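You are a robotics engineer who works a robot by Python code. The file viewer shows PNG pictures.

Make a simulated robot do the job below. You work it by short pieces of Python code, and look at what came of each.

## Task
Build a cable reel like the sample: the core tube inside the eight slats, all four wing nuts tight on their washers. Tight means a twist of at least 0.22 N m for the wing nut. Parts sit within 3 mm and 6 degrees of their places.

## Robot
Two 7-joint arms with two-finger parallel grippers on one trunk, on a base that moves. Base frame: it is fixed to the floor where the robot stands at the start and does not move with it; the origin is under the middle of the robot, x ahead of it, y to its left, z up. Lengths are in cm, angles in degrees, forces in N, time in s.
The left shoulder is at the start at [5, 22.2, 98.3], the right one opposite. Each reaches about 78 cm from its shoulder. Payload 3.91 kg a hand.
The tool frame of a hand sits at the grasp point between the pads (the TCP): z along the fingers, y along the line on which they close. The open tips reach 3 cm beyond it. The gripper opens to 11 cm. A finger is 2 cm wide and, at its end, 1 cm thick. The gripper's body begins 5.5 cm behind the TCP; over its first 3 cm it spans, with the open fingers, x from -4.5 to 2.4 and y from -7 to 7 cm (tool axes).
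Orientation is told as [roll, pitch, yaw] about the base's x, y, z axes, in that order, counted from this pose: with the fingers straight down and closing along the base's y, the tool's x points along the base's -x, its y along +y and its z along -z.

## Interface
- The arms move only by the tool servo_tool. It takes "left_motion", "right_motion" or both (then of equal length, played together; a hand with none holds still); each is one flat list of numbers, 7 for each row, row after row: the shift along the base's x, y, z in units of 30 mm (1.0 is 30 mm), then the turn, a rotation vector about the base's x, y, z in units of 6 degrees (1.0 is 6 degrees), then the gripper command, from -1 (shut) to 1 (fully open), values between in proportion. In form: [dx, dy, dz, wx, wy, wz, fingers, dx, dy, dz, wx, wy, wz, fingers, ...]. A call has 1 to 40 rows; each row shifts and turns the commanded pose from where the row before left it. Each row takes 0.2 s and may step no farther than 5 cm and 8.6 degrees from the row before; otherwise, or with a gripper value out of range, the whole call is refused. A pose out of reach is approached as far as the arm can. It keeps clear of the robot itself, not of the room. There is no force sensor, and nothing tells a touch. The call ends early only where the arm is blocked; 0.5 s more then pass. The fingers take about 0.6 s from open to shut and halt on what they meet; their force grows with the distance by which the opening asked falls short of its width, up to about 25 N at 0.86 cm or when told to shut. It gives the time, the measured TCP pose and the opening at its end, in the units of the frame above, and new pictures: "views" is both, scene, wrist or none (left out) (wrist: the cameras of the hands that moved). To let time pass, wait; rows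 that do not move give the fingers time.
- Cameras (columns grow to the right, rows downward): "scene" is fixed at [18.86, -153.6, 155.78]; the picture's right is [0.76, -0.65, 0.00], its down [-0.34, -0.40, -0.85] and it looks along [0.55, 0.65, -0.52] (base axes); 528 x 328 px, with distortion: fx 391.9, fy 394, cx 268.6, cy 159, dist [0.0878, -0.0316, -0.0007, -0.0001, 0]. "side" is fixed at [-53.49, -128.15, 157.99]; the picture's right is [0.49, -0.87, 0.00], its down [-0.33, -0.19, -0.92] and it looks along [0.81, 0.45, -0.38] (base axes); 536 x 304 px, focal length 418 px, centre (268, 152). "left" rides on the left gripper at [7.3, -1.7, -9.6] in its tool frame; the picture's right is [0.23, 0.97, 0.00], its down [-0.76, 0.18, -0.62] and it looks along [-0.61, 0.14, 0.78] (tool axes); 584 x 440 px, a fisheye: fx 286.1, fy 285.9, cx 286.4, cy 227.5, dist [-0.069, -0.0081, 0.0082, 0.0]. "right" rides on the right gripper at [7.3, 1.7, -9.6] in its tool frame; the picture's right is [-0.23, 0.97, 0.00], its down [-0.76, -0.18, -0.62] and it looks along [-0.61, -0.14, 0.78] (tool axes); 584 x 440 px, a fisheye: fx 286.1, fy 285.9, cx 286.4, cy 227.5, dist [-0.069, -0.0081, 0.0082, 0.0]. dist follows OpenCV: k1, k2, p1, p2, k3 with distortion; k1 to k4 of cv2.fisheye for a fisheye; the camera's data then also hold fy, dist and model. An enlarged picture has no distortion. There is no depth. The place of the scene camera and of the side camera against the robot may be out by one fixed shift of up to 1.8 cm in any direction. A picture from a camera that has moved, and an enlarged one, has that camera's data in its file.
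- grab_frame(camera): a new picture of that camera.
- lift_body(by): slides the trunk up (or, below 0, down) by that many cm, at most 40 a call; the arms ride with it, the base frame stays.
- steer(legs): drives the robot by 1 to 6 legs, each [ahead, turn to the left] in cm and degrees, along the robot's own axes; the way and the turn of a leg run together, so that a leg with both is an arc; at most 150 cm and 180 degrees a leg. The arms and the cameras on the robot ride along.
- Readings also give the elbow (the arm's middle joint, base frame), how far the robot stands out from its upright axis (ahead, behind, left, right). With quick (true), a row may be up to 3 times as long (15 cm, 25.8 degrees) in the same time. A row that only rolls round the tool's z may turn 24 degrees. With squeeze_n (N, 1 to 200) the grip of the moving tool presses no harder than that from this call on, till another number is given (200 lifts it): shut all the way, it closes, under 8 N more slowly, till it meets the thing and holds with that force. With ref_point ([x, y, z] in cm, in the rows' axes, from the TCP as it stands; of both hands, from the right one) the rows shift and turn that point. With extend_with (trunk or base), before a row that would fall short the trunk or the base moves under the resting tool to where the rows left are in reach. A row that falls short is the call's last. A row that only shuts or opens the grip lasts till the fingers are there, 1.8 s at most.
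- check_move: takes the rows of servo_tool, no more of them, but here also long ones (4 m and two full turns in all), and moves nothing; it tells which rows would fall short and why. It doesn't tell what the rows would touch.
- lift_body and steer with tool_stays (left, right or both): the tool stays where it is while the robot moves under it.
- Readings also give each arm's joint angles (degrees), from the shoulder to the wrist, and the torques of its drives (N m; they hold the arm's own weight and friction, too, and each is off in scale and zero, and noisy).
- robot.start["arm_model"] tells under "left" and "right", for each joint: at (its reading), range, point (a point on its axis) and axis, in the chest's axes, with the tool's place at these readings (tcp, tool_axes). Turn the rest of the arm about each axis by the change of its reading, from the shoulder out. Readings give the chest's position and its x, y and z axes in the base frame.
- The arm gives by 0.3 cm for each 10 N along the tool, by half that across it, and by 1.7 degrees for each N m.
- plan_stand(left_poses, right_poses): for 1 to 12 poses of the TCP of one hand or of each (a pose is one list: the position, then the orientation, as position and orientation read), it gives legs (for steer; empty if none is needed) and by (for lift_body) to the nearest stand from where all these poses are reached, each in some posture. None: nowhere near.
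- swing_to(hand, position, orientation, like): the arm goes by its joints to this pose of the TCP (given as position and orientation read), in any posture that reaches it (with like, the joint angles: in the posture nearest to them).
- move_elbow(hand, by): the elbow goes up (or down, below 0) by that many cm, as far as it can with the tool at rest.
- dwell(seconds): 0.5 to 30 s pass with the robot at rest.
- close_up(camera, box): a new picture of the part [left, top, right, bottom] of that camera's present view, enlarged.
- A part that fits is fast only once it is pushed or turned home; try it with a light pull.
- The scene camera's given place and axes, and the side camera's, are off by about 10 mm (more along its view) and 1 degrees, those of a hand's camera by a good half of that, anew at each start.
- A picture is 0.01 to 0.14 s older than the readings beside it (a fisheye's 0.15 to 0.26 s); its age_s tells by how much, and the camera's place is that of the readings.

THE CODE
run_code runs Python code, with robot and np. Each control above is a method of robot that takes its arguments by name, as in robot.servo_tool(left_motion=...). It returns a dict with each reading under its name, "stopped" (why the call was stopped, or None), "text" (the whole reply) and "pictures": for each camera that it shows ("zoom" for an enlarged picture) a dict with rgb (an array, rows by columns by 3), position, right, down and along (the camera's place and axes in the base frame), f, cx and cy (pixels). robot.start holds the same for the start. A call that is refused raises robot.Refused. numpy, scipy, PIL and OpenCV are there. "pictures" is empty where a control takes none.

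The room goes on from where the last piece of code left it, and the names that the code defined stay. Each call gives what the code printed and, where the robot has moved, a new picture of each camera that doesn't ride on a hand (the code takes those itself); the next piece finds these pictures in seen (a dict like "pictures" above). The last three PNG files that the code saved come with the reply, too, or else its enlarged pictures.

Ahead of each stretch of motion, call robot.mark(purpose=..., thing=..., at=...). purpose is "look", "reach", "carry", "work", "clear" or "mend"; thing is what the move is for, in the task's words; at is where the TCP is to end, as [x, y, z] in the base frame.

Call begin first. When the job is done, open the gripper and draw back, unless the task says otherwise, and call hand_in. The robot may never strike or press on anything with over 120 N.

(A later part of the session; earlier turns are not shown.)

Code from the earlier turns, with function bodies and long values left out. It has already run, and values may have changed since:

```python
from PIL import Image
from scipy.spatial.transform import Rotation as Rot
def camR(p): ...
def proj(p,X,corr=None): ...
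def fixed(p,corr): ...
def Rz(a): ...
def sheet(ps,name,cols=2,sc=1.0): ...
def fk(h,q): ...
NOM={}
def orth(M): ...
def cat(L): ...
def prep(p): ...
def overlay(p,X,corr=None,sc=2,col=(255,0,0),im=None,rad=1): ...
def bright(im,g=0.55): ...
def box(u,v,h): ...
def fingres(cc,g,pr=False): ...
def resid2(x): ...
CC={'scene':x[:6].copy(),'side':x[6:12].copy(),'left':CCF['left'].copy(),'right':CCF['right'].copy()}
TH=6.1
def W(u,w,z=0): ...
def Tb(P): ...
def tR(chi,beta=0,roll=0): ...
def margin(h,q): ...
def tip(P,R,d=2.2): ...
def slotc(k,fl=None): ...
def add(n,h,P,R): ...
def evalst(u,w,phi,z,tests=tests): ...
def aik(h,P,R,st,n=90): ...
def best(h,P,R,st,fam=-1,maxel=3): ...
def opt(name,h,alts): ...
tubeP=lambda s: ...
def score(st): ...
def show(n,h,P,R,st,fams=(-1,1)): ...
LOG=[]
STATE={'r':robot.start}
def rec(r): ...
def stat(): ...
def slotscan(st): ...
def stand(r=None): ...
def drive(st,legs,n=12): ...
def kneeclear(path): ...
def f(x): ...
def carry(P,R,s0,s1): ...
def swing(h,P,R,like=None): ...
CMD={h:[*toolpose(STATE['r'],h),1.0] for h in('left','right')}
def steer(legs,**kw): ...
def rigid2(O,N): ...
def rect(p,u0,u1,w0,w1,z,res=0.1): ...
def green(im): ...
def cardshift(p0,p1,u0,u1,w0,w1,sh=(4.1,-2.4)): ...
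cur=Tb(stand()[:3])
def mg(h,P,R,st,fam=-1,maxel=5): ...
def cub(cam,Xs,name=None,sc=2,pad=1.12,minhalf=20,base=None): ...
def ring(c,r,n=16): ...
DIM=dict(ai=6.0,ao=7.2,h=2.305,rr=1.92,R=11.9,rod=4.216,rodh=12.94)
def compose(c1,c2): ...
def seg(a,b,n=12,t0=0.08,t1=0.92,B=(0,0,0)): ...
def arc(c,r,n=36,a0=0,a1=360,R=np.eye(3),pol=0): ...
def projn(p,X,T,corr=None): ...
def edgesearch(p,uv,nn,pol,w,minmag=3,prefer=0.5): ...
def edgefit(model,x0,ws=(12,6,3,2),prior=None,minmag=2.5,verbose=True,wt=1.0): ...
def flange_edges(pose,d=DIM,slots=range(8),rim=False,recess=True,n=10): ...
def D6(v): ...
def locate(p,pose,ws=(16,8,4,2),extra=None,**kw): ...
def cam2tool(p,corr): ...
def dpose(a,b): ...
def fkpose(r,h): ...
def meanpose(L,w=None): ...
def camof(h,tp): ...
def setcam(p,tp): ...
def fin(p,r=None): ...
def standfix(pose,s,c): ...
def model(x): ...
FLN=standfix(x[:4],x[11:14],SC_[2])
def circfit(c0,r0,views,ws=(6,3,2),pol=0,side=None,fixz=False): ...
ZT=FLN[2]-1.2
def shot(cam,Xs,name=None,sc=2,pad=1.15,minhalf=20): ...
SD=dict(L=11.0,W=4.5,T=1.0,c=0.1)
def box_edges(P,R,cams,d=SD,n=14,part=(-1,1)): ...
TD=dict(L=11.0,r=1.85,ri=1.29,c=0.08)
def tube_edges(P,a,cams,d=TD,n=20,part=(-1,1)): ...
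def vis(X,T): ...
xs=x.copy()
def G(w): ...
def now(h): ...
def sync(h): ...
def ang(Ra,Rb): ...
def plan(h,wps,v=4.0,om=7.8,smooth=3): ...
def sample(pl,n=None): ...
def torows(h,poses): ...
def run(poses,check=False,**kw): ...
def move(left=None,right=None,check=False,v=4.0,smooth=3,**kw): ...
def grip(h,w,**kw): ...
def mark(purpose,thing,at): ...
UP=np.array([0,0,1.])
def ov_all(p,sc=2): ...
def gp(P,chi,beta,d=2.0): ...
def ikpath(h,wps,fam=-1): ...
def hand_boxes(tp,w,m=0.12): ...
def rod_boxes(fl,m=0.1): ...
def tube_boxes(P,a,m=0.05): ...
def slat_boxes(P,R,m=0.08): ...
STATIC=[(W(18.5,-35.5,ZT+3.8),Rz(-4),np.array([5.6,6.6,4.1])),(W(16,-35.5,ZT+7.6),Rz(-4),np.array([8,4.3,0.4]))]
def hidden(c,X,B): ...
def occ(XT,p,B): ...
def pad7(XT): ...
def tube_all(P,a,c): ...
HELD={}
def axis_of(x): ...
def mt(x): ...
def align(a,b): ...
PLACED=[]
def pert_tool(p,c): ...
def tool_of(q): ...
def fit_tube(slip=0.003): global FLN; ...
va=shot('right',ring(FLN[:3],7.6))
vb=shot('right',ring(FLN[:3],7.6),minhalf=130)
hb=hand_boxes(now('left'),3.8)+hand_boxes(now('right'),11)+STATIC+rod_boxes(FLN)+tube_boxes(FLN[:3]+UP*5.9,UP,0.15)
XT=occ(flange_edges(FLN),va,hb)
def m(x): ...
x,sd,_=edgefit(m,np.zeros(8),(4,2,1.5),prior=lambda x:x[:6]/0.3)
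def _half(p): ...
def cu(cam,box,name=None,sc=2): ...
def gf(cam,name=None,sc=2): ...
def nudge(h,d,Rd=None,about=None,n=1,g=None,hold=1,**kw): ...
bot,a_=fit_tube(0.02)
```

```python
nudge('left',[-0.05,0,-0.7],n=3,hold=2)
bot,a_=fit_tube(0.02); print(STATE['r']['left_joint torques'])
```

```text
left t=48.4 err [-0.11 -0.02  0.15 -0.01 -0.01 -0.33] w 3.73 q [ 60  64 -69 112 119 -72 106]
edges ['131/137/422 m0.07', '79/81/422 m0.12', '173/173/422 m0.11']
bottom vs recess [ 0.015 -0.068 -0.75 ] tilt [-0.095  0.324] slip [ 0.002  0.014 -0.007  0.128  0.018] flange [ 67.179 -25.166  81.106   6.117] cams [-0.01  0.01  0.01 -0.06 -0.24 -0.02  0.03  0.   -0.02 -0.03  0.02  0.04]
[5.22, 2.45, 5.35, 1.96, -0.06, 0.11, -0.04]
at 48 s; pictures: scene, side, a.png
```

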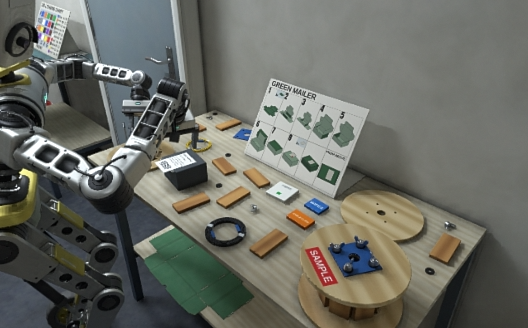

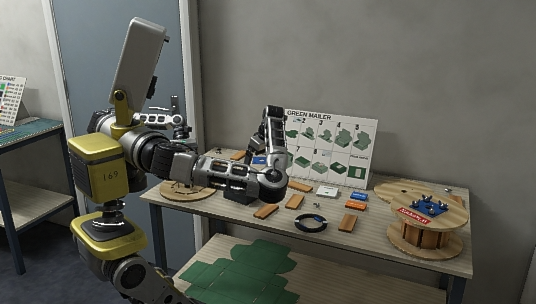

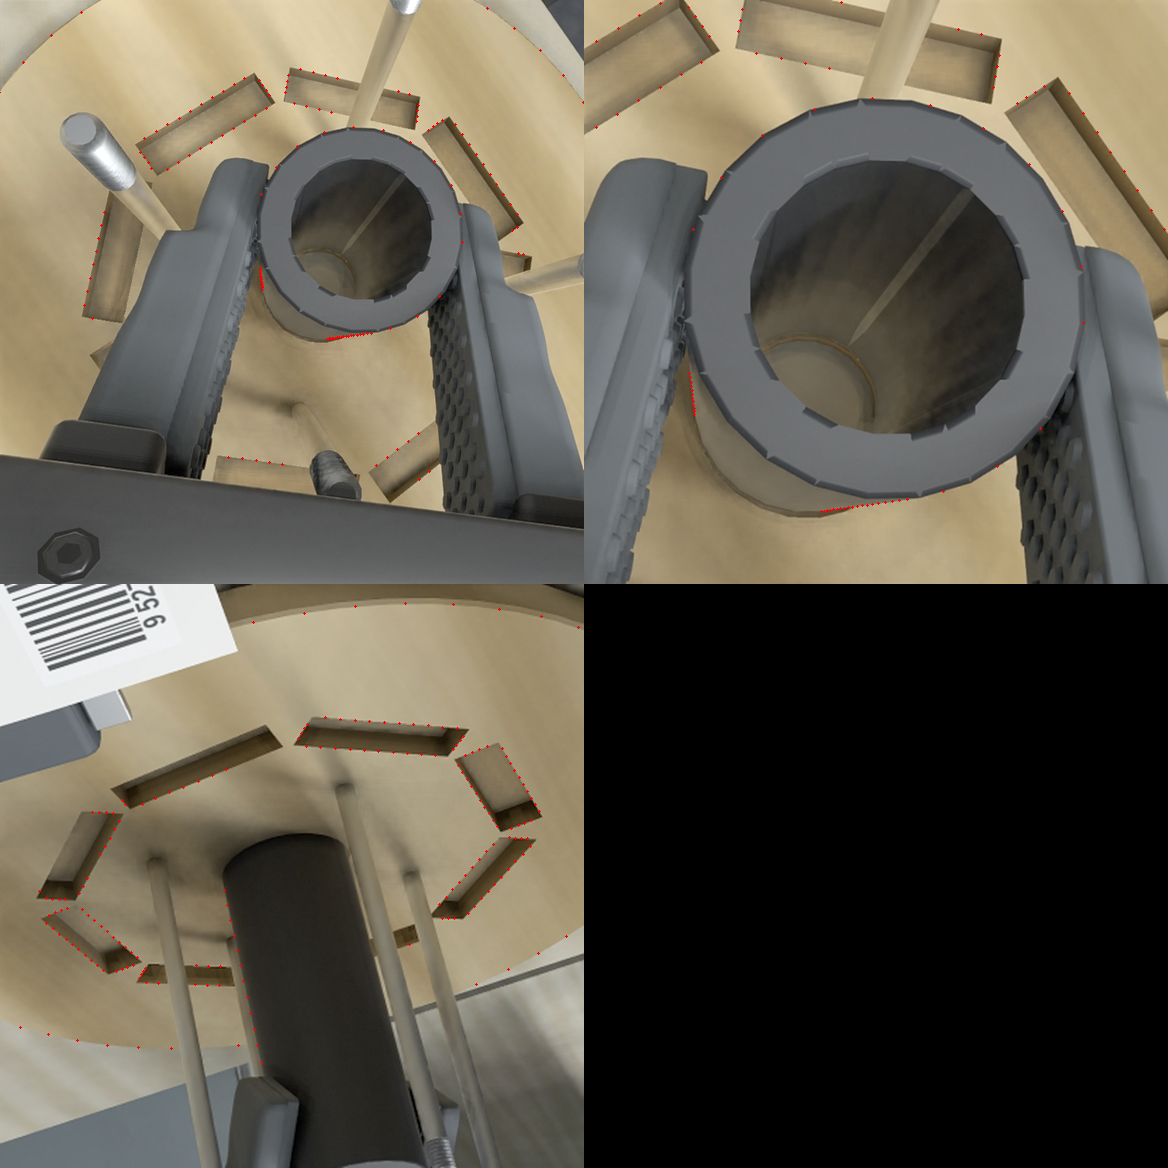

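```python
def slatgrasp(x,end,beta,d=1.6,clr=0.1):
    """x=(cx,cy,yaw); the hand leans over the end in direction yaw (end=1) or opposite (end=-1), camera low"""
    chi=x[2]+(0 if end>0 else 180); R=tR(chi,beta); e=Rz(chi)[:,0]
    corner=np.r_[x[:2],ZT+clr]+e*(SD['L']/2-d)
    return corner-R@[1.0,0,3.0],R
SP={'S1':xs[:3].copy(),'S2':xs[3:6].copy()}
Pg,Rg=slatgrasp(SP['S1'],1,45)
mark('clear','core tube',CMD['left'][0]+UP*8)
nudge('left',[0,0,0.1],g=G(4.25),hold=2)
P0_=CMD['left'][0].copy()
wp=[(P0_+UP*7,None,None,2.5),gp(W(25,-9,101),205,-15),gp(W(37,-4,92),130,30)+(G(6.5),),(Pg+UP*4,Rg,G(6.2),3)]
ikpath('left',wp)
run({'left':sample(plan('left',wp[:1]))[:3]})
mark('reach','slat',Pg); move(left=wp[:1]+wp[1:]) if CMD['left'][0][2]<P0_[2]+6 else move(left=wp[1:])
PLACED+=tube_boxes(FLN[:3]+UP*(TD['L']/2-0.7),UP,0.1)
def fit_lying(h,k,ws=(16,8,4,2),others=()):
    x0=SP[k]; c=np.r_[x0[:2],ZT+SD['T']/2]; e=Rz(x0[2])
    p=shot(h,[c+e@[a*5.9,b*2.8,0] for a in(-1,1) for b in(-1,1)])
    hb=hand_boxes(p['tool'],STATE['r'][h+'_width'])+list(others)
    m=lambda x:[(p,*occ(box_edges(np.r_[x[:2],ZT+SD['T']/2+x[3]],Rz(x[2]),p['position']),p,hb),None)]
    x,sd,_=edgefit(m,np.r_[x0,0],ws,prior=lambda x:[x[3]/0.1]); print(k,x,'moved',(x[:3]-x0).round(2))
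    Image.fromarray(overlay(p,vis(*m(x)[0][1:3]),None,1.3)).save('a.png'); SP[k]=x[:3].copy(); return x
x=fit_lying('left','S1')
```

```text
left t=49.2 err [-0.12  0.   -0.25  0.02  0.07 -0.28] w 4.24 q [ 60  64 -70 112 119 -72 106]
left margins [31, 30, 34, 31, 23, 25, 32, 38, 42, 43, 50, 54, 45, 42]
 left t=50.2 err [-0.14  0.17 -0.05  0.01 -0.06 -0.21] w 4.24 q [ 64  65 -66 114 122 -77 111]
 left t=55.4 err [-0.21 -0.11 -0.03 -0.15 -0.    0.24] w 6.25 q [ 64  54 -66  52 122 -71 -81]
edges ['48/50/100 m0.25']
S1 [ 95.289 -16.138  96.42    0.109] moved [ 0.01 -0.24 -0.08]
at 55 s; pictures: scene, side, a.png
```

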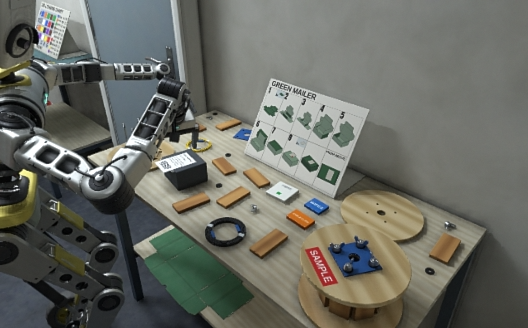

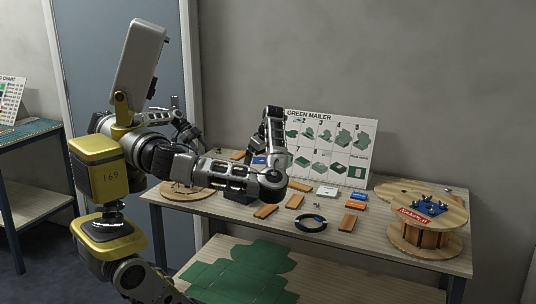

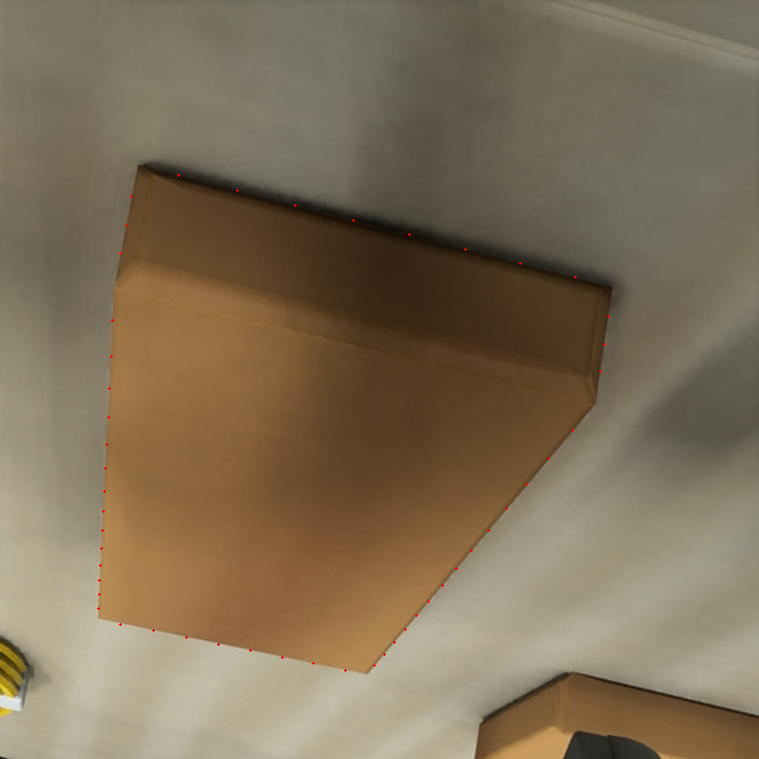

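```python
def move(left=None,right=None,check=False,v=4.0,smooth=3,hold=1,**kw):
    pls={h:plan(h,w,v,smooth=smooth) for h,w in(('left',left),('right',right)) if w}
    n=max(len(sample(p)) for p in pls.values())+hold; ps={}
    for h,p in pls.items():
        s=sample(p); s=s+[s[-1]]*(n-len(s)); ps[h]=s
    return run(ps,check,**kw)
Pg,Rg=slatgrasp(SP['S1'],1,45,clr=0.15); sync('left')
move(left=[(Pg,Rg,None,1.5)],smooth=2)
x=fit_lying('left','S1',(10,5,3,2)); P,R=now('left'); print('corner height',(P+R@[1,0,3])[2]-ZT-x[3],'y',(R.T@(np.r_[x[:2],ZT]-P))[1])
if abs((R.T@(np.r_[x[:2],ZT]-P))[1])<0.3: grip('left',0)
gf('left','b.png',1.5);
```

```text
left t=56.6 err [ 0.12 -0.06  0.04 -0.17  0.02 -0.11] w 6.25 q [ 61  50 -65  44 122 -71 -88]
edges ['44/47/100 m0.15']
S1 [ 95.204 -16.246  96.316  -0.043] moved [-0.09 -0.11 -0.1 ]
corner height 0.23841065529695044 y -0.19940080445738756
 left t=57.6 err [ 0.16 -0.    0.07  0.14 -0.11 -0.16] w 4.49 q [ 61  50 -65  45 122 -71 -87]
at 58 s; pictures: scene, side, a.png, b.png
```

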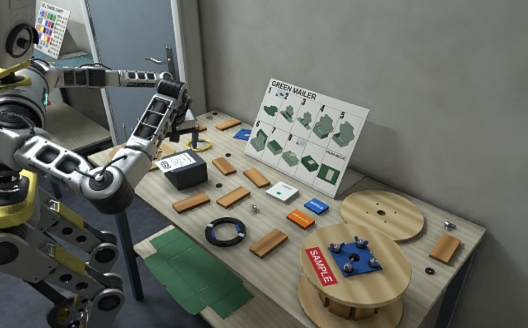

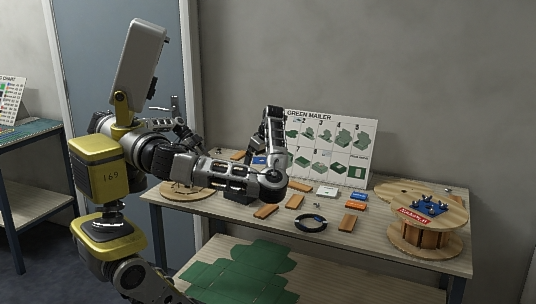

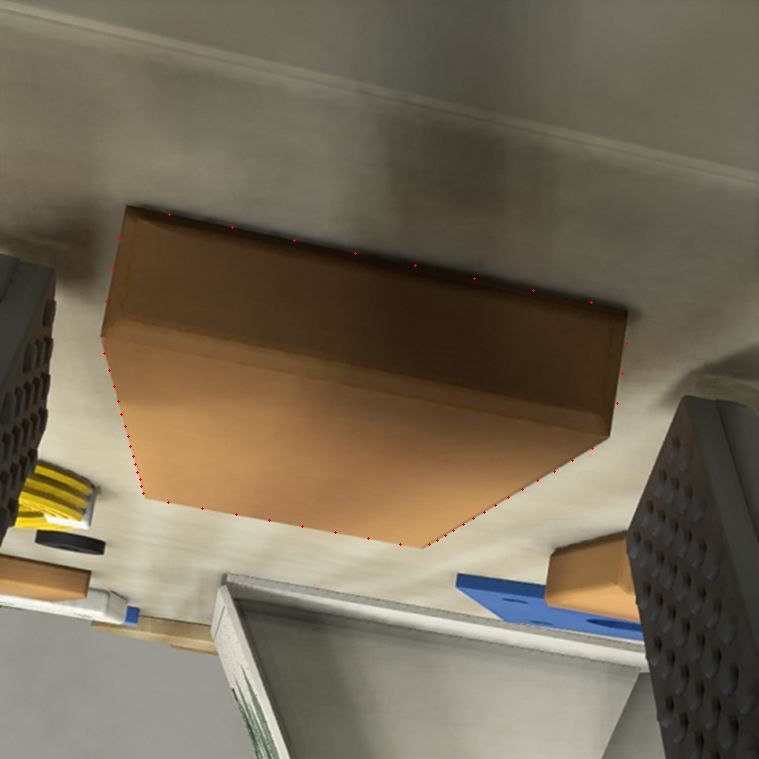

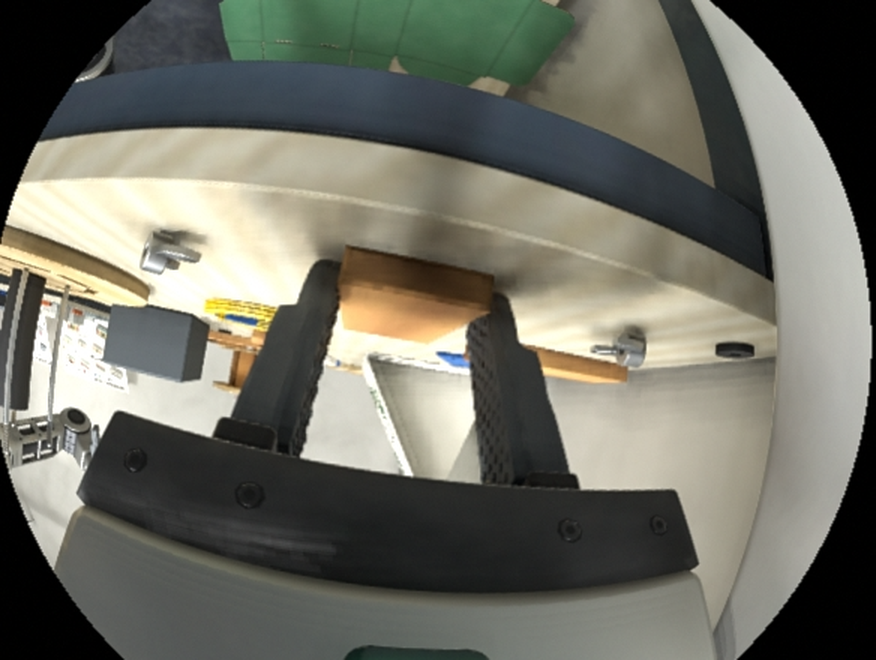

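```python
SD.update(c=0.15)
def take(h,x,chi):
    P,R=now(h); Rs=Rz(chi); pc=R.T@(np.r_[x[:2],ZT+SD['T']/2+x[3]]-P); pc[1]=0
    Rl=R.T@Rs; Rl=align(Rl[:,1],np.array([0,np.sign(Rl[1,1]),0]))@Rl; HELD[h]=(pc,Rl)
take('left',x,SP['S1'][2]); print(HELD['left'])
def slotframe(k,sgn=1,fl=None):
    """slat frame standing in slot k: length up, normal outward (sgn=1) or inward"""
    fl=FLN if fl is None else fl; n=Rz(fl[3]+45*k)[:,0]*sgn
    return fl[:3]+Rz(fl[3]+45*k)@[(DIM['ai']+DIM['ao'])/2,0,0],np.c_[UP,np.cross(n,UP),n]
def toolfor(h,Po,Ro):
    pc,Rl=HELD[h]; R=Ro@Rl.T; return Po-R@pc,R
def slotpose(h,k,sgn,hgt,out=0):
    c,Ro=slotframe(k,sgn); return toolfor(h,c+UP*(hgt+SD['L']/2)+Ro[:,2]*sgn*out,Ro)
def fit_slat(h,k,sgn,slip=0.15,dims=False,ws=(12,6,3,1.5),other=True):
    global FLN
    o='right' if h=='left' else 'left'
    P,R=now(h); pc,Rl=HELD[h]; Pc=P+R@pc; Rs=R@Rl; c,Ro=slotframe(k,sgn)
    cs=np.array([Pc+Rs@[a*5.6,b*2.6,n*0.9] for a in(-1,1) for b in(-1,1) for n in(-1,1)])
    vs=[shot(h,np.r_[ring(FLN[:3],7.6),cs]),shot(h,np.r_[cs,ring(c,2.8)])]
    hb=hand_boxes((P,R),STATE['r'][h+'_width'])+hand_boxes(now(o),STATE['r'][o+'_width'])+STATIC+PLACED+rod_boxes(FLN)
    if other:
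        b=fin(gf(o)); pts=np.r_[ring(FLN[:3],7.4),cs[:4]]; uv=proj(b,pts); inside=(np.hypot(uv[:,0]-292,uv[:,1]-220)<275)&(uv[:,1]>5)&~hidden(b['position'],pts,hand_boxes(now(o),0)[:1])
        if inside.mean()>0.7: vs.append(shot(o,np.r_[pts[inside],[Pc]] if not hidden(b['position'],Pc[None],hand_boxes(now(o),0)[:1])[0] else pts[inside]))
    x0=np.r_[np.zeros(6),FLN[:2],FLN[3],np.zeros(12),SD['L'],SD['W'],SD['T']]; VIS={}
    def part(x):
        P,R=tool_of(fixed(vs[0],D6(x[9:15]))); return P+R@(pc+x[:3]),R@Rot.from_rotvec(np.radians(x[3:6])).as_matrix()@Rl
    def m(x):
        Pc_,Rs_=part(x); fl=np.r_[x[6:8],FLN[2],x[8]]; FE=pad7(flange_edges(fl,rim=True,recess=False)); out=[]; d=dict(SD,L=x[21],W=x[22],T=x[23])
        for i,p in enumerate(vs):
            X,T=cat([FE,box_edges(Pc_,Rs_,p['position'],d,n=20)]); n=len(FE[0])
            if i not in VIS: VIS[i]=T[:,6]*np.r_[~hidden(p['position'],X[:n],hb+slat_boxes(Pc,Rs,0.12)),~hidden(p['position'],X[n:],hb)&(X[n:,2]>FLN[2]+0.05)]
            T[:,6]=VIS[i]; out.append((p,X,T,D6(x[9:15] if p['cam']==h else x[15:21])))
        return out
    pr=lambda x:np.r_[x[:3]/slip,x[3:6]/(slip*8),(x[6:9]-x0[6:9])/[.2,.2,.7],x[9:12]/.07,x[12:15]/.12,x[15:18]/.1,x[18:21]/.15,(x[21:]-x0[21:])/(0.05 if dims else 0.0005)]
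    x,sd,_=edgefit(m,x0,ws,prior=pr)
    FLN=np.r_[x[6:8],FLN[2],x[8]]; Pc,Rs=part(x); c,Ro=slotframe(k,sgn); foot=Pc-Rs[:,0]*x[21]/2; e=foot-c; Rd=Ro@Rs.T
    HELD[h]=(pc+x[:3],Rot.from_rotvec(np.radians(x[3:6])).as_matrix()@Rl)
    print('foot (up,along,across)',(Ro.T@e).round(3),'rot',np.degrees(Ro.T@Rot.from_matrix(Rd).as_rotvec()).round(2),'slip',x[:6].round(2),'flange',FLN.round(2),'dims',x[21:].round(3) if dims else '')
    sheet([overlay(dict(p,rgb=bright(p['rgb'],.8)),vis(X,T),c_,1) for p,X,T,c_ in m(x)],'a.png',cols=3 if len(vs)>2 else 2,sc=0.8 if len(vs)>2 else 1)
    return e,Rd,foot
Pg=CMD['left'][0].copy()
wp=[(Pg+UP*4,None,None,2.5),gp(W(37,-4,90),145,25),gp(W(26,-3,94),208,-10),slotpose('left',1,1,3.5,2.5),slotpose('left',1,1,0.8)+(None,2)]
ikpath('left',wp); mark('carry','slat',slotpose('left',1,1,-0.7)[0]); move(left=wp,hold=2)
e,Rd,foot=fit_slat('left',1,1,dims=True)
```

```text
(array([-2.057,  0.   ,  5.576]), array([[ 0.709, -0.   , -0.706],
       [ 0.   , -1.   , -0.   ],
       [-0.706,  0.   , -0.709]]))
left margins [40, 46, 55, 54, 46, 42, 40, 36, 30, 28, 30, 31, 32, 34, 34]
 left t=63.5 err [ 0.1   0.25 -0.13 -0.08  0.01 -0.44] w 4.49 q [ 71  69 -77 100 128 -81  93]
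edges ['151/154/408 m0.11', '67/68/408 m0.17', '186/186/408 m0.08']
foot (up,along,across) [0.737 0.185 0.469] rot [0.32 0.08 1.1 ] slip [-0.07 -0.07 -0.11  0.8  -0.05  0.58] flange [ 67.08 -25.22  81.11   6.19] dims [11.026  4.586  1.184]
at 64 s; pictures: scene, side, a.png
```

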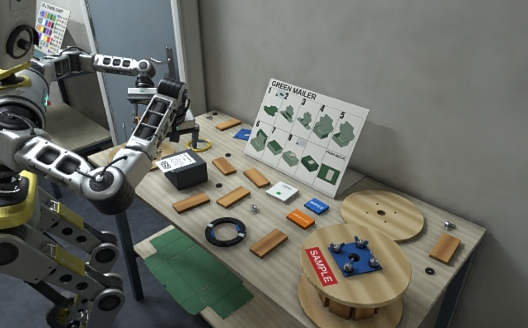

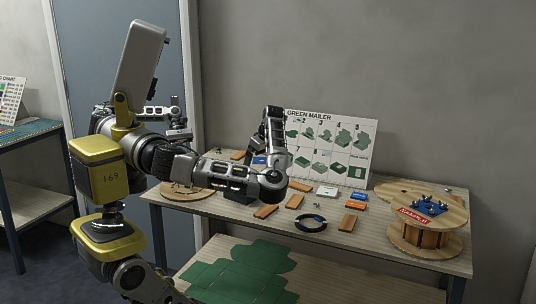

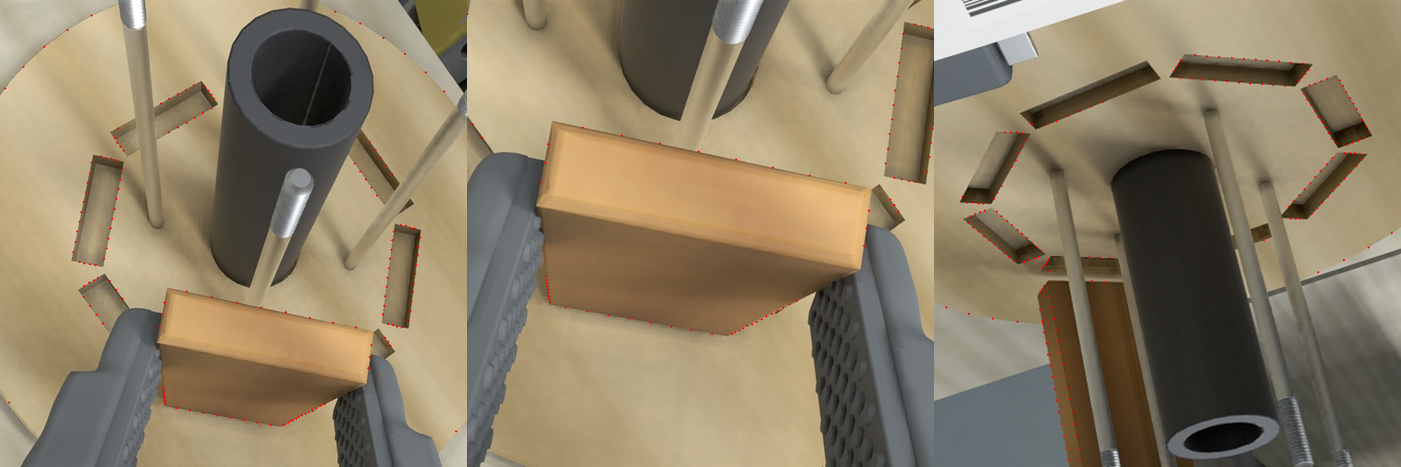

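```python
SD.update(L=11.02,W=4.585,T=1.185)
nudge('left',-e+UP*0.3,Rd,foot,n=2,hold=2)
e,Rd,foot=fit_slat('left',1,1,slip=0.05,ws=(8,4,2,1.5))
```

```text
left t=64.4 err [ 0.08  0.22 -0.08 -0.24 -0.15 -0.13] w 4.49 q [ 71  69 -78 101 127 -80  95]
edges ['147/152/408 m0.12', '60/64/408 m0.15', '180/182/408 m0.07']
foot (up,along,across) [ 0.388  0.072 -0.013] rot [-0.31  0.04  0.29] slip [ 0.   -0.   -0.    0.01  0.01 -0.01] flange [ 67.06 -25.26  81.11   6.21] dims
at 64 s; pictures: scene, side, a.png
```

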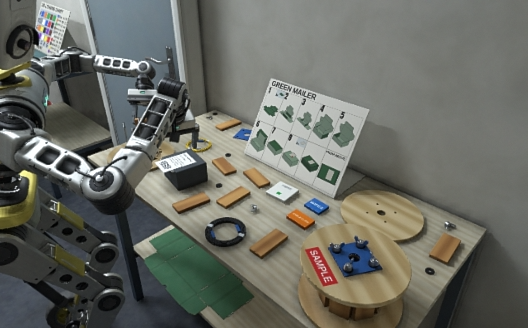

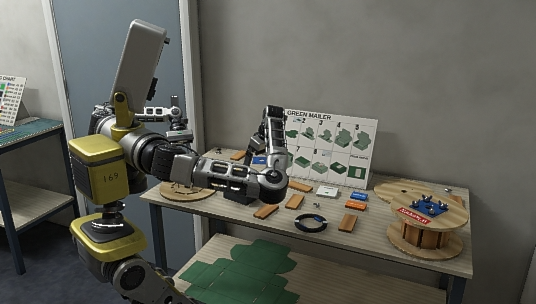

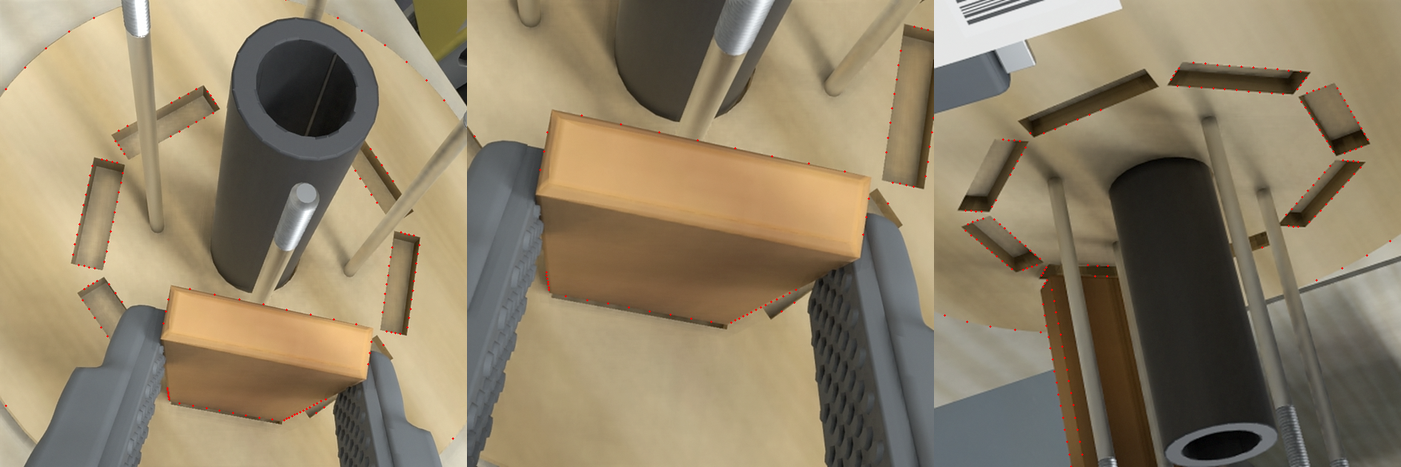

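```python
mark('work','slat',CMD['left'][0]-UP*1.3)
nudge('left',-e-UP*0.9,n=5,hold=2)
e,Rd,foot=fit_slat('left',1,1,slip=0.05,ws=(10,5,2,1.5)); print(STATE['r']['left_joint torques'],LOG[-2]['left_joint torques'])
```

```text
left t=65.9 err [ 0.1   0.19  0.18 -0.3  -0.05 -0.18] w 4.49 q [ 70  69 -78 100 127 -80  94]
edges ['143/147/408 m0.09', '49/53/408 m0.16', '170/170/408 m0.07']
foot (up,along,across) [-0.69   0.021 -0.006] rot [-0.24  0.08  0.17] slip [ 0.    0.01 -0.01 -0.06 -0.07 -0.03] flange [ 67.05 -25.25  81.11   6.2 ] dims 
[5.53, 1.85, 6.45, 2.19, 0.14, 0.08, -0.05] [6.97, 1.52, 8.06, 2.24, 0.6, 0.02, 0.02]
at 66 s; pictures: scene, side, a.png
```

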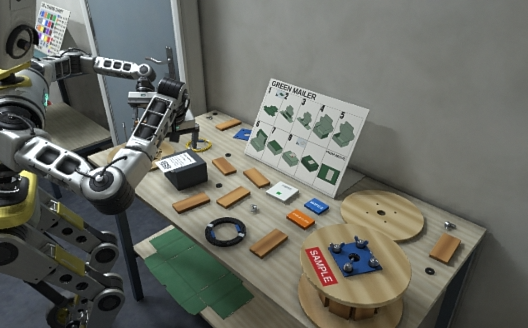

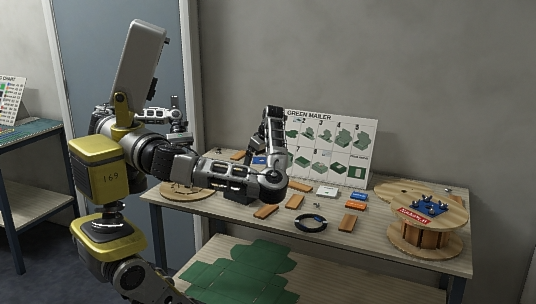

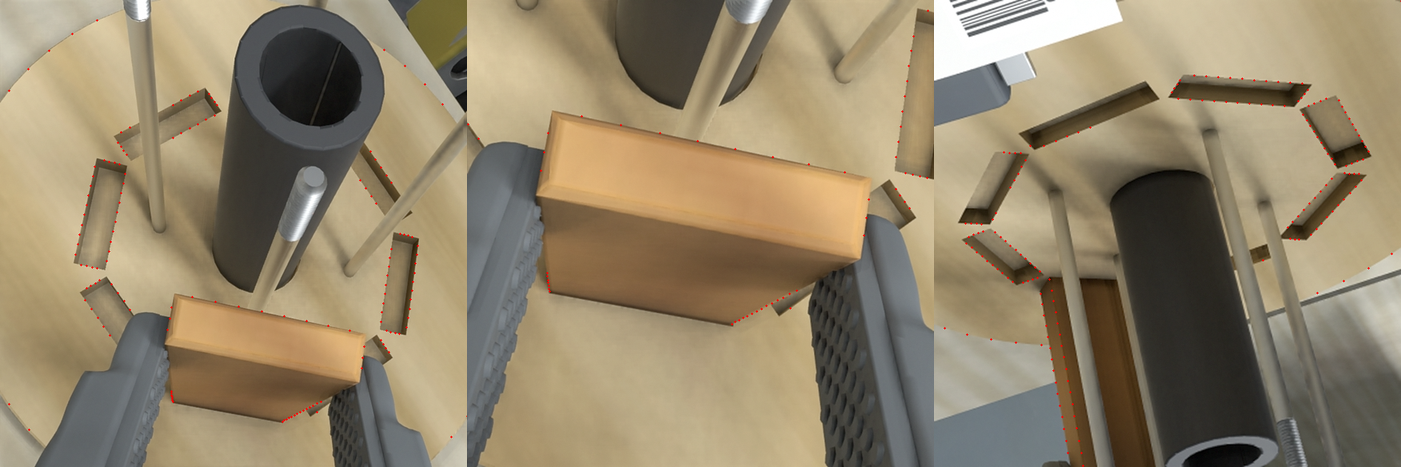

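```python
FL=np.r_[FLN,5.972,7.218,2.319,4.216,12.94]
for phi,z in((-23.3,112.2),(-10,112.2),(0,112.2),(-5,118)):
    print(phi,z); slotscan(np.r_[W(cur[0],cur[1],z),phi+TH])
def body(f,l,z,st=None):
    st=stand() if st is None else st; return np.r_[(st[:3]+Rz(st[3])@[f,l,0])[:2],z]
def receiver(Po,Ro,sgn,depth=1.8,xoff=0):
    """Ro[:,0] points to the end that the receiver takes; closes across the faces"""
    z=-Ro[:,0]; x=Ro[:,1]*sgn; R=np.c_[x,np.cross(z,x),z]
    return Po+Ro[:,0]*(SD['L']/2-depth)-z*3.0-x*xoff,R
st=stand(); hd=st[3]
Pg2,Rg2=slatgrasp(SP['S2'],-1,40); Rs=Rz(SP['S2'][2]); H2=(Rg2.T@(np.r_[SP['S2'][:2],ZT+.59]-Pg2),Rg2.T@Rs)
for f_,l_,z_ in((36,0,102),(42,0,102),(42,-4,100)):
  for az in(-90,-70,-110):
    for el in(20,35,50):
        Ro=Rz(hd+az)@Rot.from_euler('y',-el,degrees=True).as_matrix(); Po=body(f_,l_,z_)
        RA=Ro@H2[1].T; PA=Po-RA@H2[0]; a=best('left',PA,RA,st,-1,5)
        b=[best('right',*receiver(Po,Ro,s),st,-1,5) for s in(1,-1)]
        print((f_,l_,z_,az,el),[None if o is None else int(o[0]) for o in [a]+b],end='; ')
    print()
```

```text
-23.3 112.2
   left [[30, -1], [21, 21], [9, 9], [3, 3], [6, 6], [17, 17], [27, 27], [32, 32]]
   right [[2, 2], [-1, -1], [-1, -1], [4, 4], [14, 0], [21, 21], [21, 21], [5, 13]]
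-10 112.2
   left [[32, 2], [32, 27], [21, 21], [14, 14], [9, 17], [28, 28], [33, 33], [33, 33]]
   right [[17, 21], [14, 14], [13, 13], [18, 18], [27, -1], [33, 33], [32, 32], [16, 30]]
0 112.2
   left [[31, 9], [31, 22], [30, 30], [23, 23], [2, 26], [30, 30], [27, 27], [29, 29]]
   right [[9, 33], [27, 27], [25, 25], [29, 29], [27, 2], [24, 24], [32, 32], [22, 31]]
-5 118
   left [[38, 7], [38, 25], [26, 26], [19, 19], [6, 22], [33, 33], [33, 33], [35, 35]]
   right [[14, 28], [20, 20], [19, 19], [24, 24], [32, -1], [29, 29], [37, 37], [19, 36]]
(36, 0, 102, -90, 20) [19, 20, 20]; (36, 0, 102, -90, 35) [21, 20, 20]; (36, 0, 102, -90, 50) [25, 24, 24]; 
(36, 0, 102, -70, 20) [3, 30, 37]; (36, 0, 102, -70, 35) [3, 35, 38]; (36, 0, 102, -70, 50) [8, 38, 38]; 
(36, 0, 102, -110, 20) [38, 1, 1]; (36, 0, 102, -110, 35) [38, 5, 5]; (36, 0, 102, -110, 50) [36, 13, 13]; 
(42, 0, 102, -90, 20) [34, 34, 34]; (42, 0, 102, -90, 35) [35, 35, 35]; (42, 0, 102, -90, 50) [39, 38, 38]; 
(42, 0, 102, -70, 20) [16, 23, 33]; (42, 0, 102, -70, 35) [16, 28, 35]; (42, 0, 102, -70, 50) [20, 31, 35]; 
(42, 0, 102, -110, 20) [36, 14, 14]; (42, 0, 102, -110, 35) [34, 18, 18]; (42, 0, 102, -110, 50) [31, 25, 25]; 
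(42, -4, 100, -90, 20) [35, 35, 35]; (42, -4, 100, -90, 35) [36, 34, 34]; (42, -4, 100, -90, 50) [41, 36, 36]; 
(42, -4, 100, -70, 20) [17, 19, 30]; (42, -4, 100, -70, 35) [17, 24, 33]; (42, -4, 100, -70, 50) [22, 27, 34]; 
(42, -4, 100, -110, 20) [40, 15, 15]; (42, -4, 100, -110, 35) [38, 17, 17]; (42, -4, 100, -110, 50) [35, 23, 23];
at 66 s; pictures: none, as the robot has not moved
```

```python
def handpts(P,R,w):
    pts=[];rad=[]
    for s in(-1,1):
        for z in(2.3,0.8,-1,-3,-5):
            for x_ in(-0.4,0.4): pts.append([x_,s*(w/2+0.6),z]); rad.append(0.65 if z>0 else 0.9)
    for x_ in(-3.5,1.4):
        for y in(-6,-3,0,3,6):
            for z in(-6.5,-9,-12): pts.append([x_,y,z]); rad.append(1.3)
    pts+=[[7.8,1.7,-10.3],[7.8,-1.7,-10.3],[5,0,-12],[0,0,-15],[0,0,-19]]; rad+=[2.2,2.2,2,4.8,5.5]
    return P+np.array(pts)@R.T,np.array(rad)
def boxdist(X,B):
    P,R,hs=B; d=np.abs((X-P)@R)-hs; return np.linalg.norm(np.maximum(d,0),axis=1)+np.minimum(d.max(1),0)
def cyldist(X,c,r,z0,z1):
    d=np.c_[np.linalg.norm(X[:,:2]-np.array(c)[:2],axis=1)-r,np.maximum(z0-X[:,2],X[:,2]-z1)]; return np.linalg.norm(np.maximum(d,0),axis=1)+np.minimum(d.max(1),0)
ENVX={}
def envdist(X):
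    D={'rods':cyldist(X,FLN,4.6,80,94.2),'slats':cyldist(X,FLN,7.6,80,91.5),'flange':cyldist(X,FLN,12,79,81.2),'box':np.minimum(boxdist(X,STATIC[0]),boxdist(X,STATIC[1])),
       'table':boxdist(X,(W(30.5,-60.5,ZT-4),Rz(TH),np.array([30.5,61,4]))),'wall':61-Tb(X)[:,0],
       'sign':boxdist(X,(W(52.5,-61.5,ZT+14),Rz(TH)@Rot.from_euler('y',20,degrees=True).as_matrix(),np.array([5,21.5,16]))),
       'sample':cyldist(X,[76,-117.5],12.1,80,95.5)}
    for k,f_ in ENVX.items(): D[k]=f_(X)
    return D
def clear(h,P,R,w,el=None,extra=None,skip=()):
    X,r=handpts(P,R,w)
    if el is not None:
        wr=P-19*R[:,2]; t=np.linspace(0,1,6)[:,None]; X=np.r_[X,wr+(el-wr)*t]; r=np.r_[r,np.linspace(5.5,7,6)]
    if extra is not None: X=np.r_[X,extra]; r=np.r_[r,np.zeros(len(extra))]
    D={k:(v-r).min() for k,v in envdist(X).items() if k not in skip}; k=min(D,key=D.get); return round(float(D[k]),1),k
def heldpts(h,P,R,held=None):
    pc,Rl=held or HELD[h]; return P+(pc+np.array([[a*5.5,b*2.3,0] for a in(-1,0,1) for b in(-1,1)])@Rl.T)@R.T
def audit(h,wps,held=False,fam=-1,step=2,start=None):
    old=CMD[h]
    if start is not None: CMD[h]=[start[0],start[1],start[2] if len(start)>2 else old[2]]
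    st=stand(); ps=sample(plan(h,wps)); CMD[h]=old; out=[]
    for P,R,g in ps[::step]+[ps[-1]]:
        o=best(h,P,R,st,fam,8); c=clear(h,P,R,max(1,(g+1)*5.5),None if o is None else o[2][0],heldpts(h,P,R,None if held is True else held) if held else None)
        out.append('%d/%s%s'%(-1 if o is None else o[0],c[0],c[1][:2] if c[0]<4 else ''))
    print(h,' '.join(out))
for f_,l_,z_ in((42,-4,104),(42,-8,103),(42,-4,107)):
    for el in(25,35):
        Ro=Rz(hd-90)@Rot.from_euler('y',-el,degrees=True).as_matrix(); Po=body(f_,l_,z_)
        RA=Ro@H2[1].T; PA=Po-RA@H2[0]; a=best('left',PA,RA,st,-1,5); PB,RB=receiver(Po,Ro,-1); b=best('right',PB,RB,st,-1,5)
        print((f_,l_,z_,el),a[0].round(),b[0].round(),b[1].round(),clear('left',PA,RA,4.6,a[2][0]),clear('right',PB,RB,3,b[2][0]),RB[:,0].round(1))
```

```text
(42, -4, 104, 25) 35.0 36.0 [ 48.  41. -26. 108. 110. -78.  53.] (3.3, 'slats') (15.4, 'box') [-1.   0.3 -0. ]
(42, -4, 104, 35) 35.0 36.0 [ 63.  46. -40. 108. 112. -77.  57.] (0.7, 'slats') (16.3, 'box') [-1.   0.3 -0. ]
(42, -8, 103, 25) 36.0 37.0 [ 46.  49. -26. 107. 118. -77.  45.] (0.2, 'slats') (14.8, 'box') [-1.   0.3 -0. ]
(42, -8, 103, 35) 36.0 37.0 [ 63.  54. -43. 107. 119. -76.  49.] (-1.7, 'rods') (15.7, 'box') [-1.   0.3 -0. ]
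(42, -4, 107, 25) 35.0 36.0 [ 56.  44. -30. 108. 115. -76.  54.] (5.4, 'slats') (18.4, 'box') [-1.   0.3 -0. ]
(42, -4, 107, 35) 35.0 38.0 [ 72.  48. -46. 106. 117. -76.  58.] (1.6, 'slats') (19.3, 'box') [-1.   0.3 -0. ]
at 66 s; pictures: none, as the robot has not moved
```

```python
def seated(k): c,Ro=slotframe(k); return slat_boxes(c+UP*(SD['L']/2-0.7),Ro,0.12)
DONE=[1]
def refresh():
    PLACED[:]=tube_boxes(FLN[:3]+UP*(TD['L']/2-0.7),UP,0.1)+[b for k in DONE for b in seated(k)]
refresh()
P0_,R0_,_=CMD['left']
wp=[(P0_-R0_[:,2]*3.5+UP*2,None,None,2.5),gp(W(33,-10,95),205,0)+(G(6.2),),(Pg2+UP*4-Rg2[:,2]*1,Rg2,G(6.2),3)]
audit('left',wp)
mark('clear','slat',wp[0][0]); nudge('left',[0,0,0.15],g=G(5.5),hold=2)
mark('reach','slat',Pg2); move(left=wp)
x=fit_lying('left','S2')
pr_=shot('right',np.r_[ring(FLN[:3],8),ring(FLN[:3]+UP*11,8)],'b.png',1.3)
```

```text
left 34/-0.9sl 31/1.7sl 32/4.0 31/6.5 30/9.6 33/11.7 39/9.9 46/7.6 53/5.5 54/5.1
 left t=66.6 err [-0.02  0.09 -0.15 -0.29 -0.03 -0.18] w 5.48 q [ 69  69 -78 101 127 -79  94]
 left t=70.8 err [ 0.02  0.04  0.08  0.21 -0.1  -0.18] w 6.21 q [ 80  32 -93  65  49 -59  67]
edges ['34/42/100 m0.23']
S2 [107.72  -24.034   2.496   0.105] moved [ 0.03 -0.2   0.11]
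at 71 s; pictures: scene, side, a.png, b.png
```

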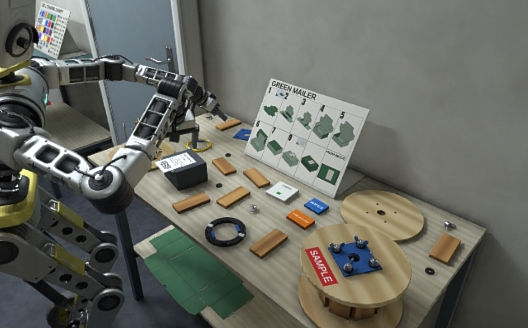

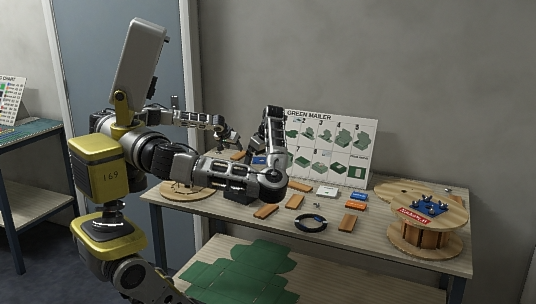

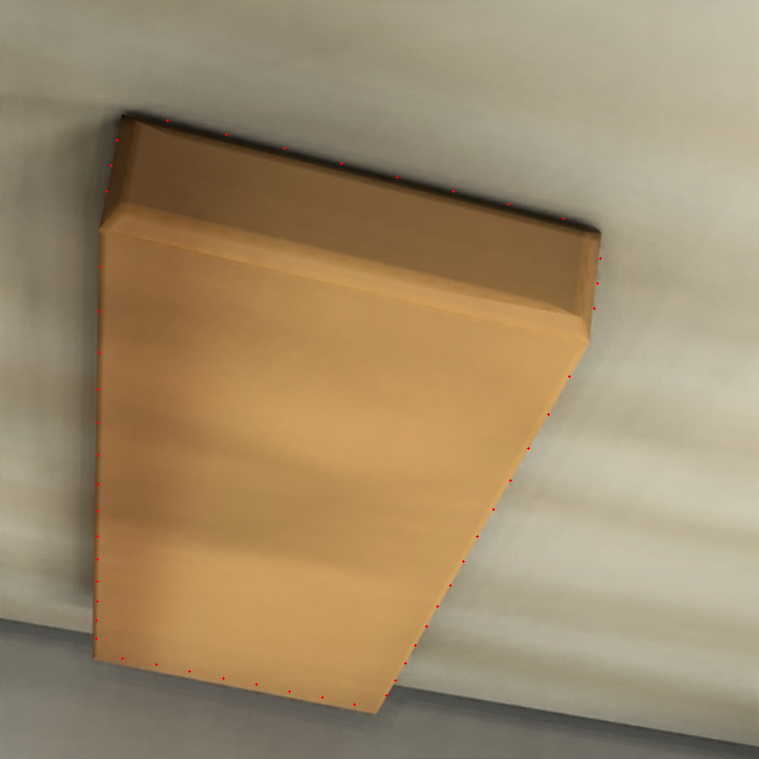

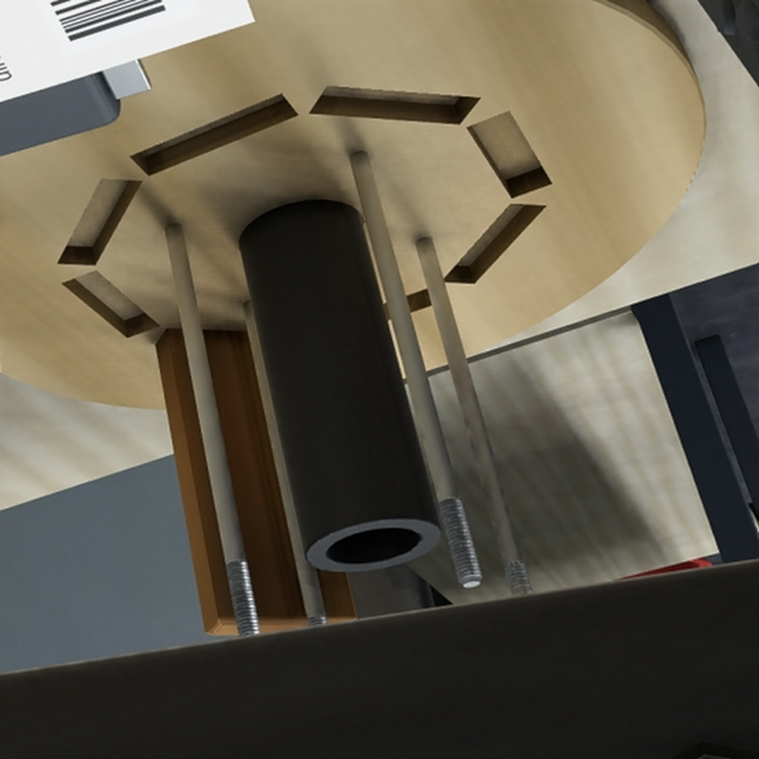

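```python
def pickslat(h,k,end,beta,d=1.6,clr=0.1):
    Pg,Rg=slatgrasp(SP[k],end,beta,d,clr); sync(h)
    move(**{h:[(Pg,Rg,None,1.5)]},smooth=2)
    x=fit_lying(h,k,(10,5,3,2)); P,R=now(h); y=(R.T@(np.r_[x[:2],ZT]-P))[1]
    print('corner height',round((P+R@[1,0,3])[2]-ZT-x[3],2),'y',round(y,2))
    assert abs(y)<0.5
    grip(h,0); assert 4.3<STATE['r'][h+'_width']<4.7
    take(h,x,SP[k][2]+(180 if end>0 else 0))   # length axis points to the free end
    return x
x=pickslat('left','S2',-1,40)
Ro=Rz(hd-90)@Rot.from_euler('y',-25,degrees=True).as_matrix(); Po=body(42,-4,107)
PA,RA=toolfor('left',Po,Ro); PB,RB=receiver(Po,Ro,-1,xoff=1.35)
Pg=CMD['left'][0].copy()
wl=[(Pg+UP*4,None,None,2.5),gp(W(38,-17,97),150,50),(PA,RA)]
wr=[(PB-RB[:,2]*9,RB,G(3.4))]
audit('left',wl,True); audit('right',wr); move(left=wl,right=wr,check=True)
```

```text
left t=72.1 err [ 0.   -0.   -0.04  0.15 -0.06 -0.32] w 6.21 q [ 75  28 -93  57  46 -53  67]
edges ['20/27/100 m0.49']
S2 [107.739 -24.082   2.664  -0.171] moved [ 0.02 -0.05  0.17]
corner height 0.23 y -0.02
 left t=73.2 err [ 0.07 -0.01  0.03  0.02 -0.09 -0.08] w 4.5 q [ 75  28 -92  57  46 -53  67]
left 51/1.2ta 56/2.6wa 53/7.2 37/6.3 30/6.3 28/5.6 28/5.1 29/4.9 32/5.5 35/5.7 35/5.7
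right 37/14.9 35/15.8 31/16.7 28/17.7 28/18.9 28/20.4 31/22.3 33/23.3 33/23.3
left 20 rows: every row is in reach
right 20 rows: every row is in reach
at 73 s; pictures: scene, side, a.png
```

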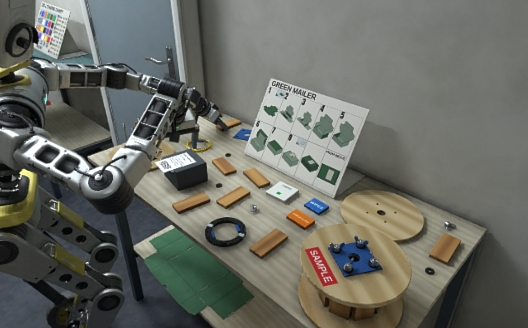

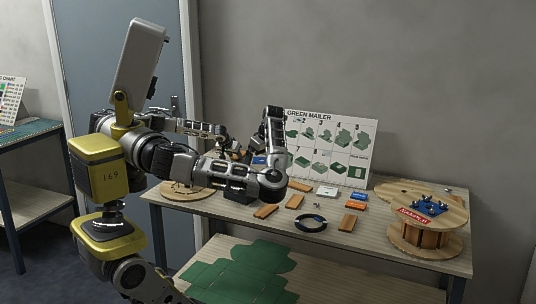

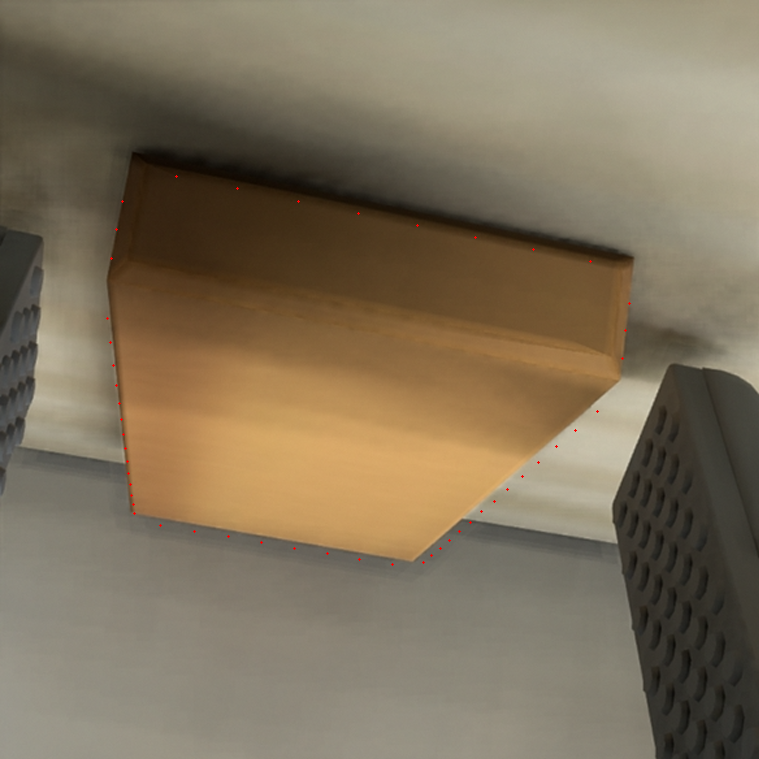

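```python
mark('carry','slat',PA)
move(left=wl,right=wr)
def wins(p,X,first=0.45):
    k=p['f']/((np.array(X)-p['position'])@p['along']); w=first*k; out=[]
    while w>2.2: out.append(w); w/=2
    return tuple(min(a,40) for a in out)+(1.8,)
def fit_air(A_,B_,slip=0.2,name='a.png'):
    """slat held by A_, seen by both hand cameras; returns its pose as B_ sees it"""
    P,R=now(A_); pc,Rl=HELD[A_]; Pc=P+R@pc; Rs=R@Rl
    cs=np.array([Pc+Rs@[a*5.9,b*2.9,n*1.1] for a in(-1,1) for b in(-1,1) for n in(-1,1)])
    vs=[shot(A_,cs,minhalf=45),shot(B_,cs,minhalf=45)]
    hb=hand_boxes((P,R),STATE['r'][A_+'_width'])+hand_boxes(now(B_),STATE['r'][B_+'_width'])
    def part(x): return Pc+R@x[:3],R@Rot.from_rotvec(np.radians(x[3:6])).as_matrix()@Rl
    def m(x):
        a,b=part(x); return [(p,*occ(box_edges(a,b,p['position'],n=20),p,hb),D6(x[6:12]) if i else None) for i,p in enumerate(vs)]
    x,sd,_=edgefit(m,np.zeros(12),wins(vs[0],Pc),prior=lambda x:np.r_[x[:3]/slip,x[3:6]/(slip*8),x[6:9]/0.15,x[9:]/0.25])
    HELD[A_]=(pc+x[:3],Rot.from_rotvec(np.radians(x[3:6])).as_matrix()@Rl)
    a,b=part(x); Pt,Rt=tool_of(fixed(vs[1],D6(x[6:12]))); Pn,Rn=now(B_)
    print('slip',x[:6].round(2),'camB',x[6:].round(2))
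    sheet([overlay(dict(p,rgb=bright(p['rgb'],.8)),vis(X,T),c_,1) for p,X,T,c_ in m(x)],name)
    return Pn+Rn@Rt.T@(a-Pt),Rn@Rt.T@b
Po2,Ro2=fit_air('left','right')
```

```text
left t=77.3 err [ 0.24  0.01 -0.07  0.05  0.08  0.14] w 4.46 q [ 82  47 -74 109 126 -46 -41]
 right t=77.3 err [ 0.04 -0.05 -0.07 -0.09  0.17 -0.3 ] w 3.37 q [ 70  60 -44  98 134 -78  41]
edges ['44/44/124 m0.15', '57/62/124 m0.21']
slip [-0.17 -0.01 -0.22  0.07 -0.08  0.21] camB [ 0.2  -0.24 -0.41 -0.23 -0.28 -0.11]
at 77 s; pictures: scene, side, a.png
```

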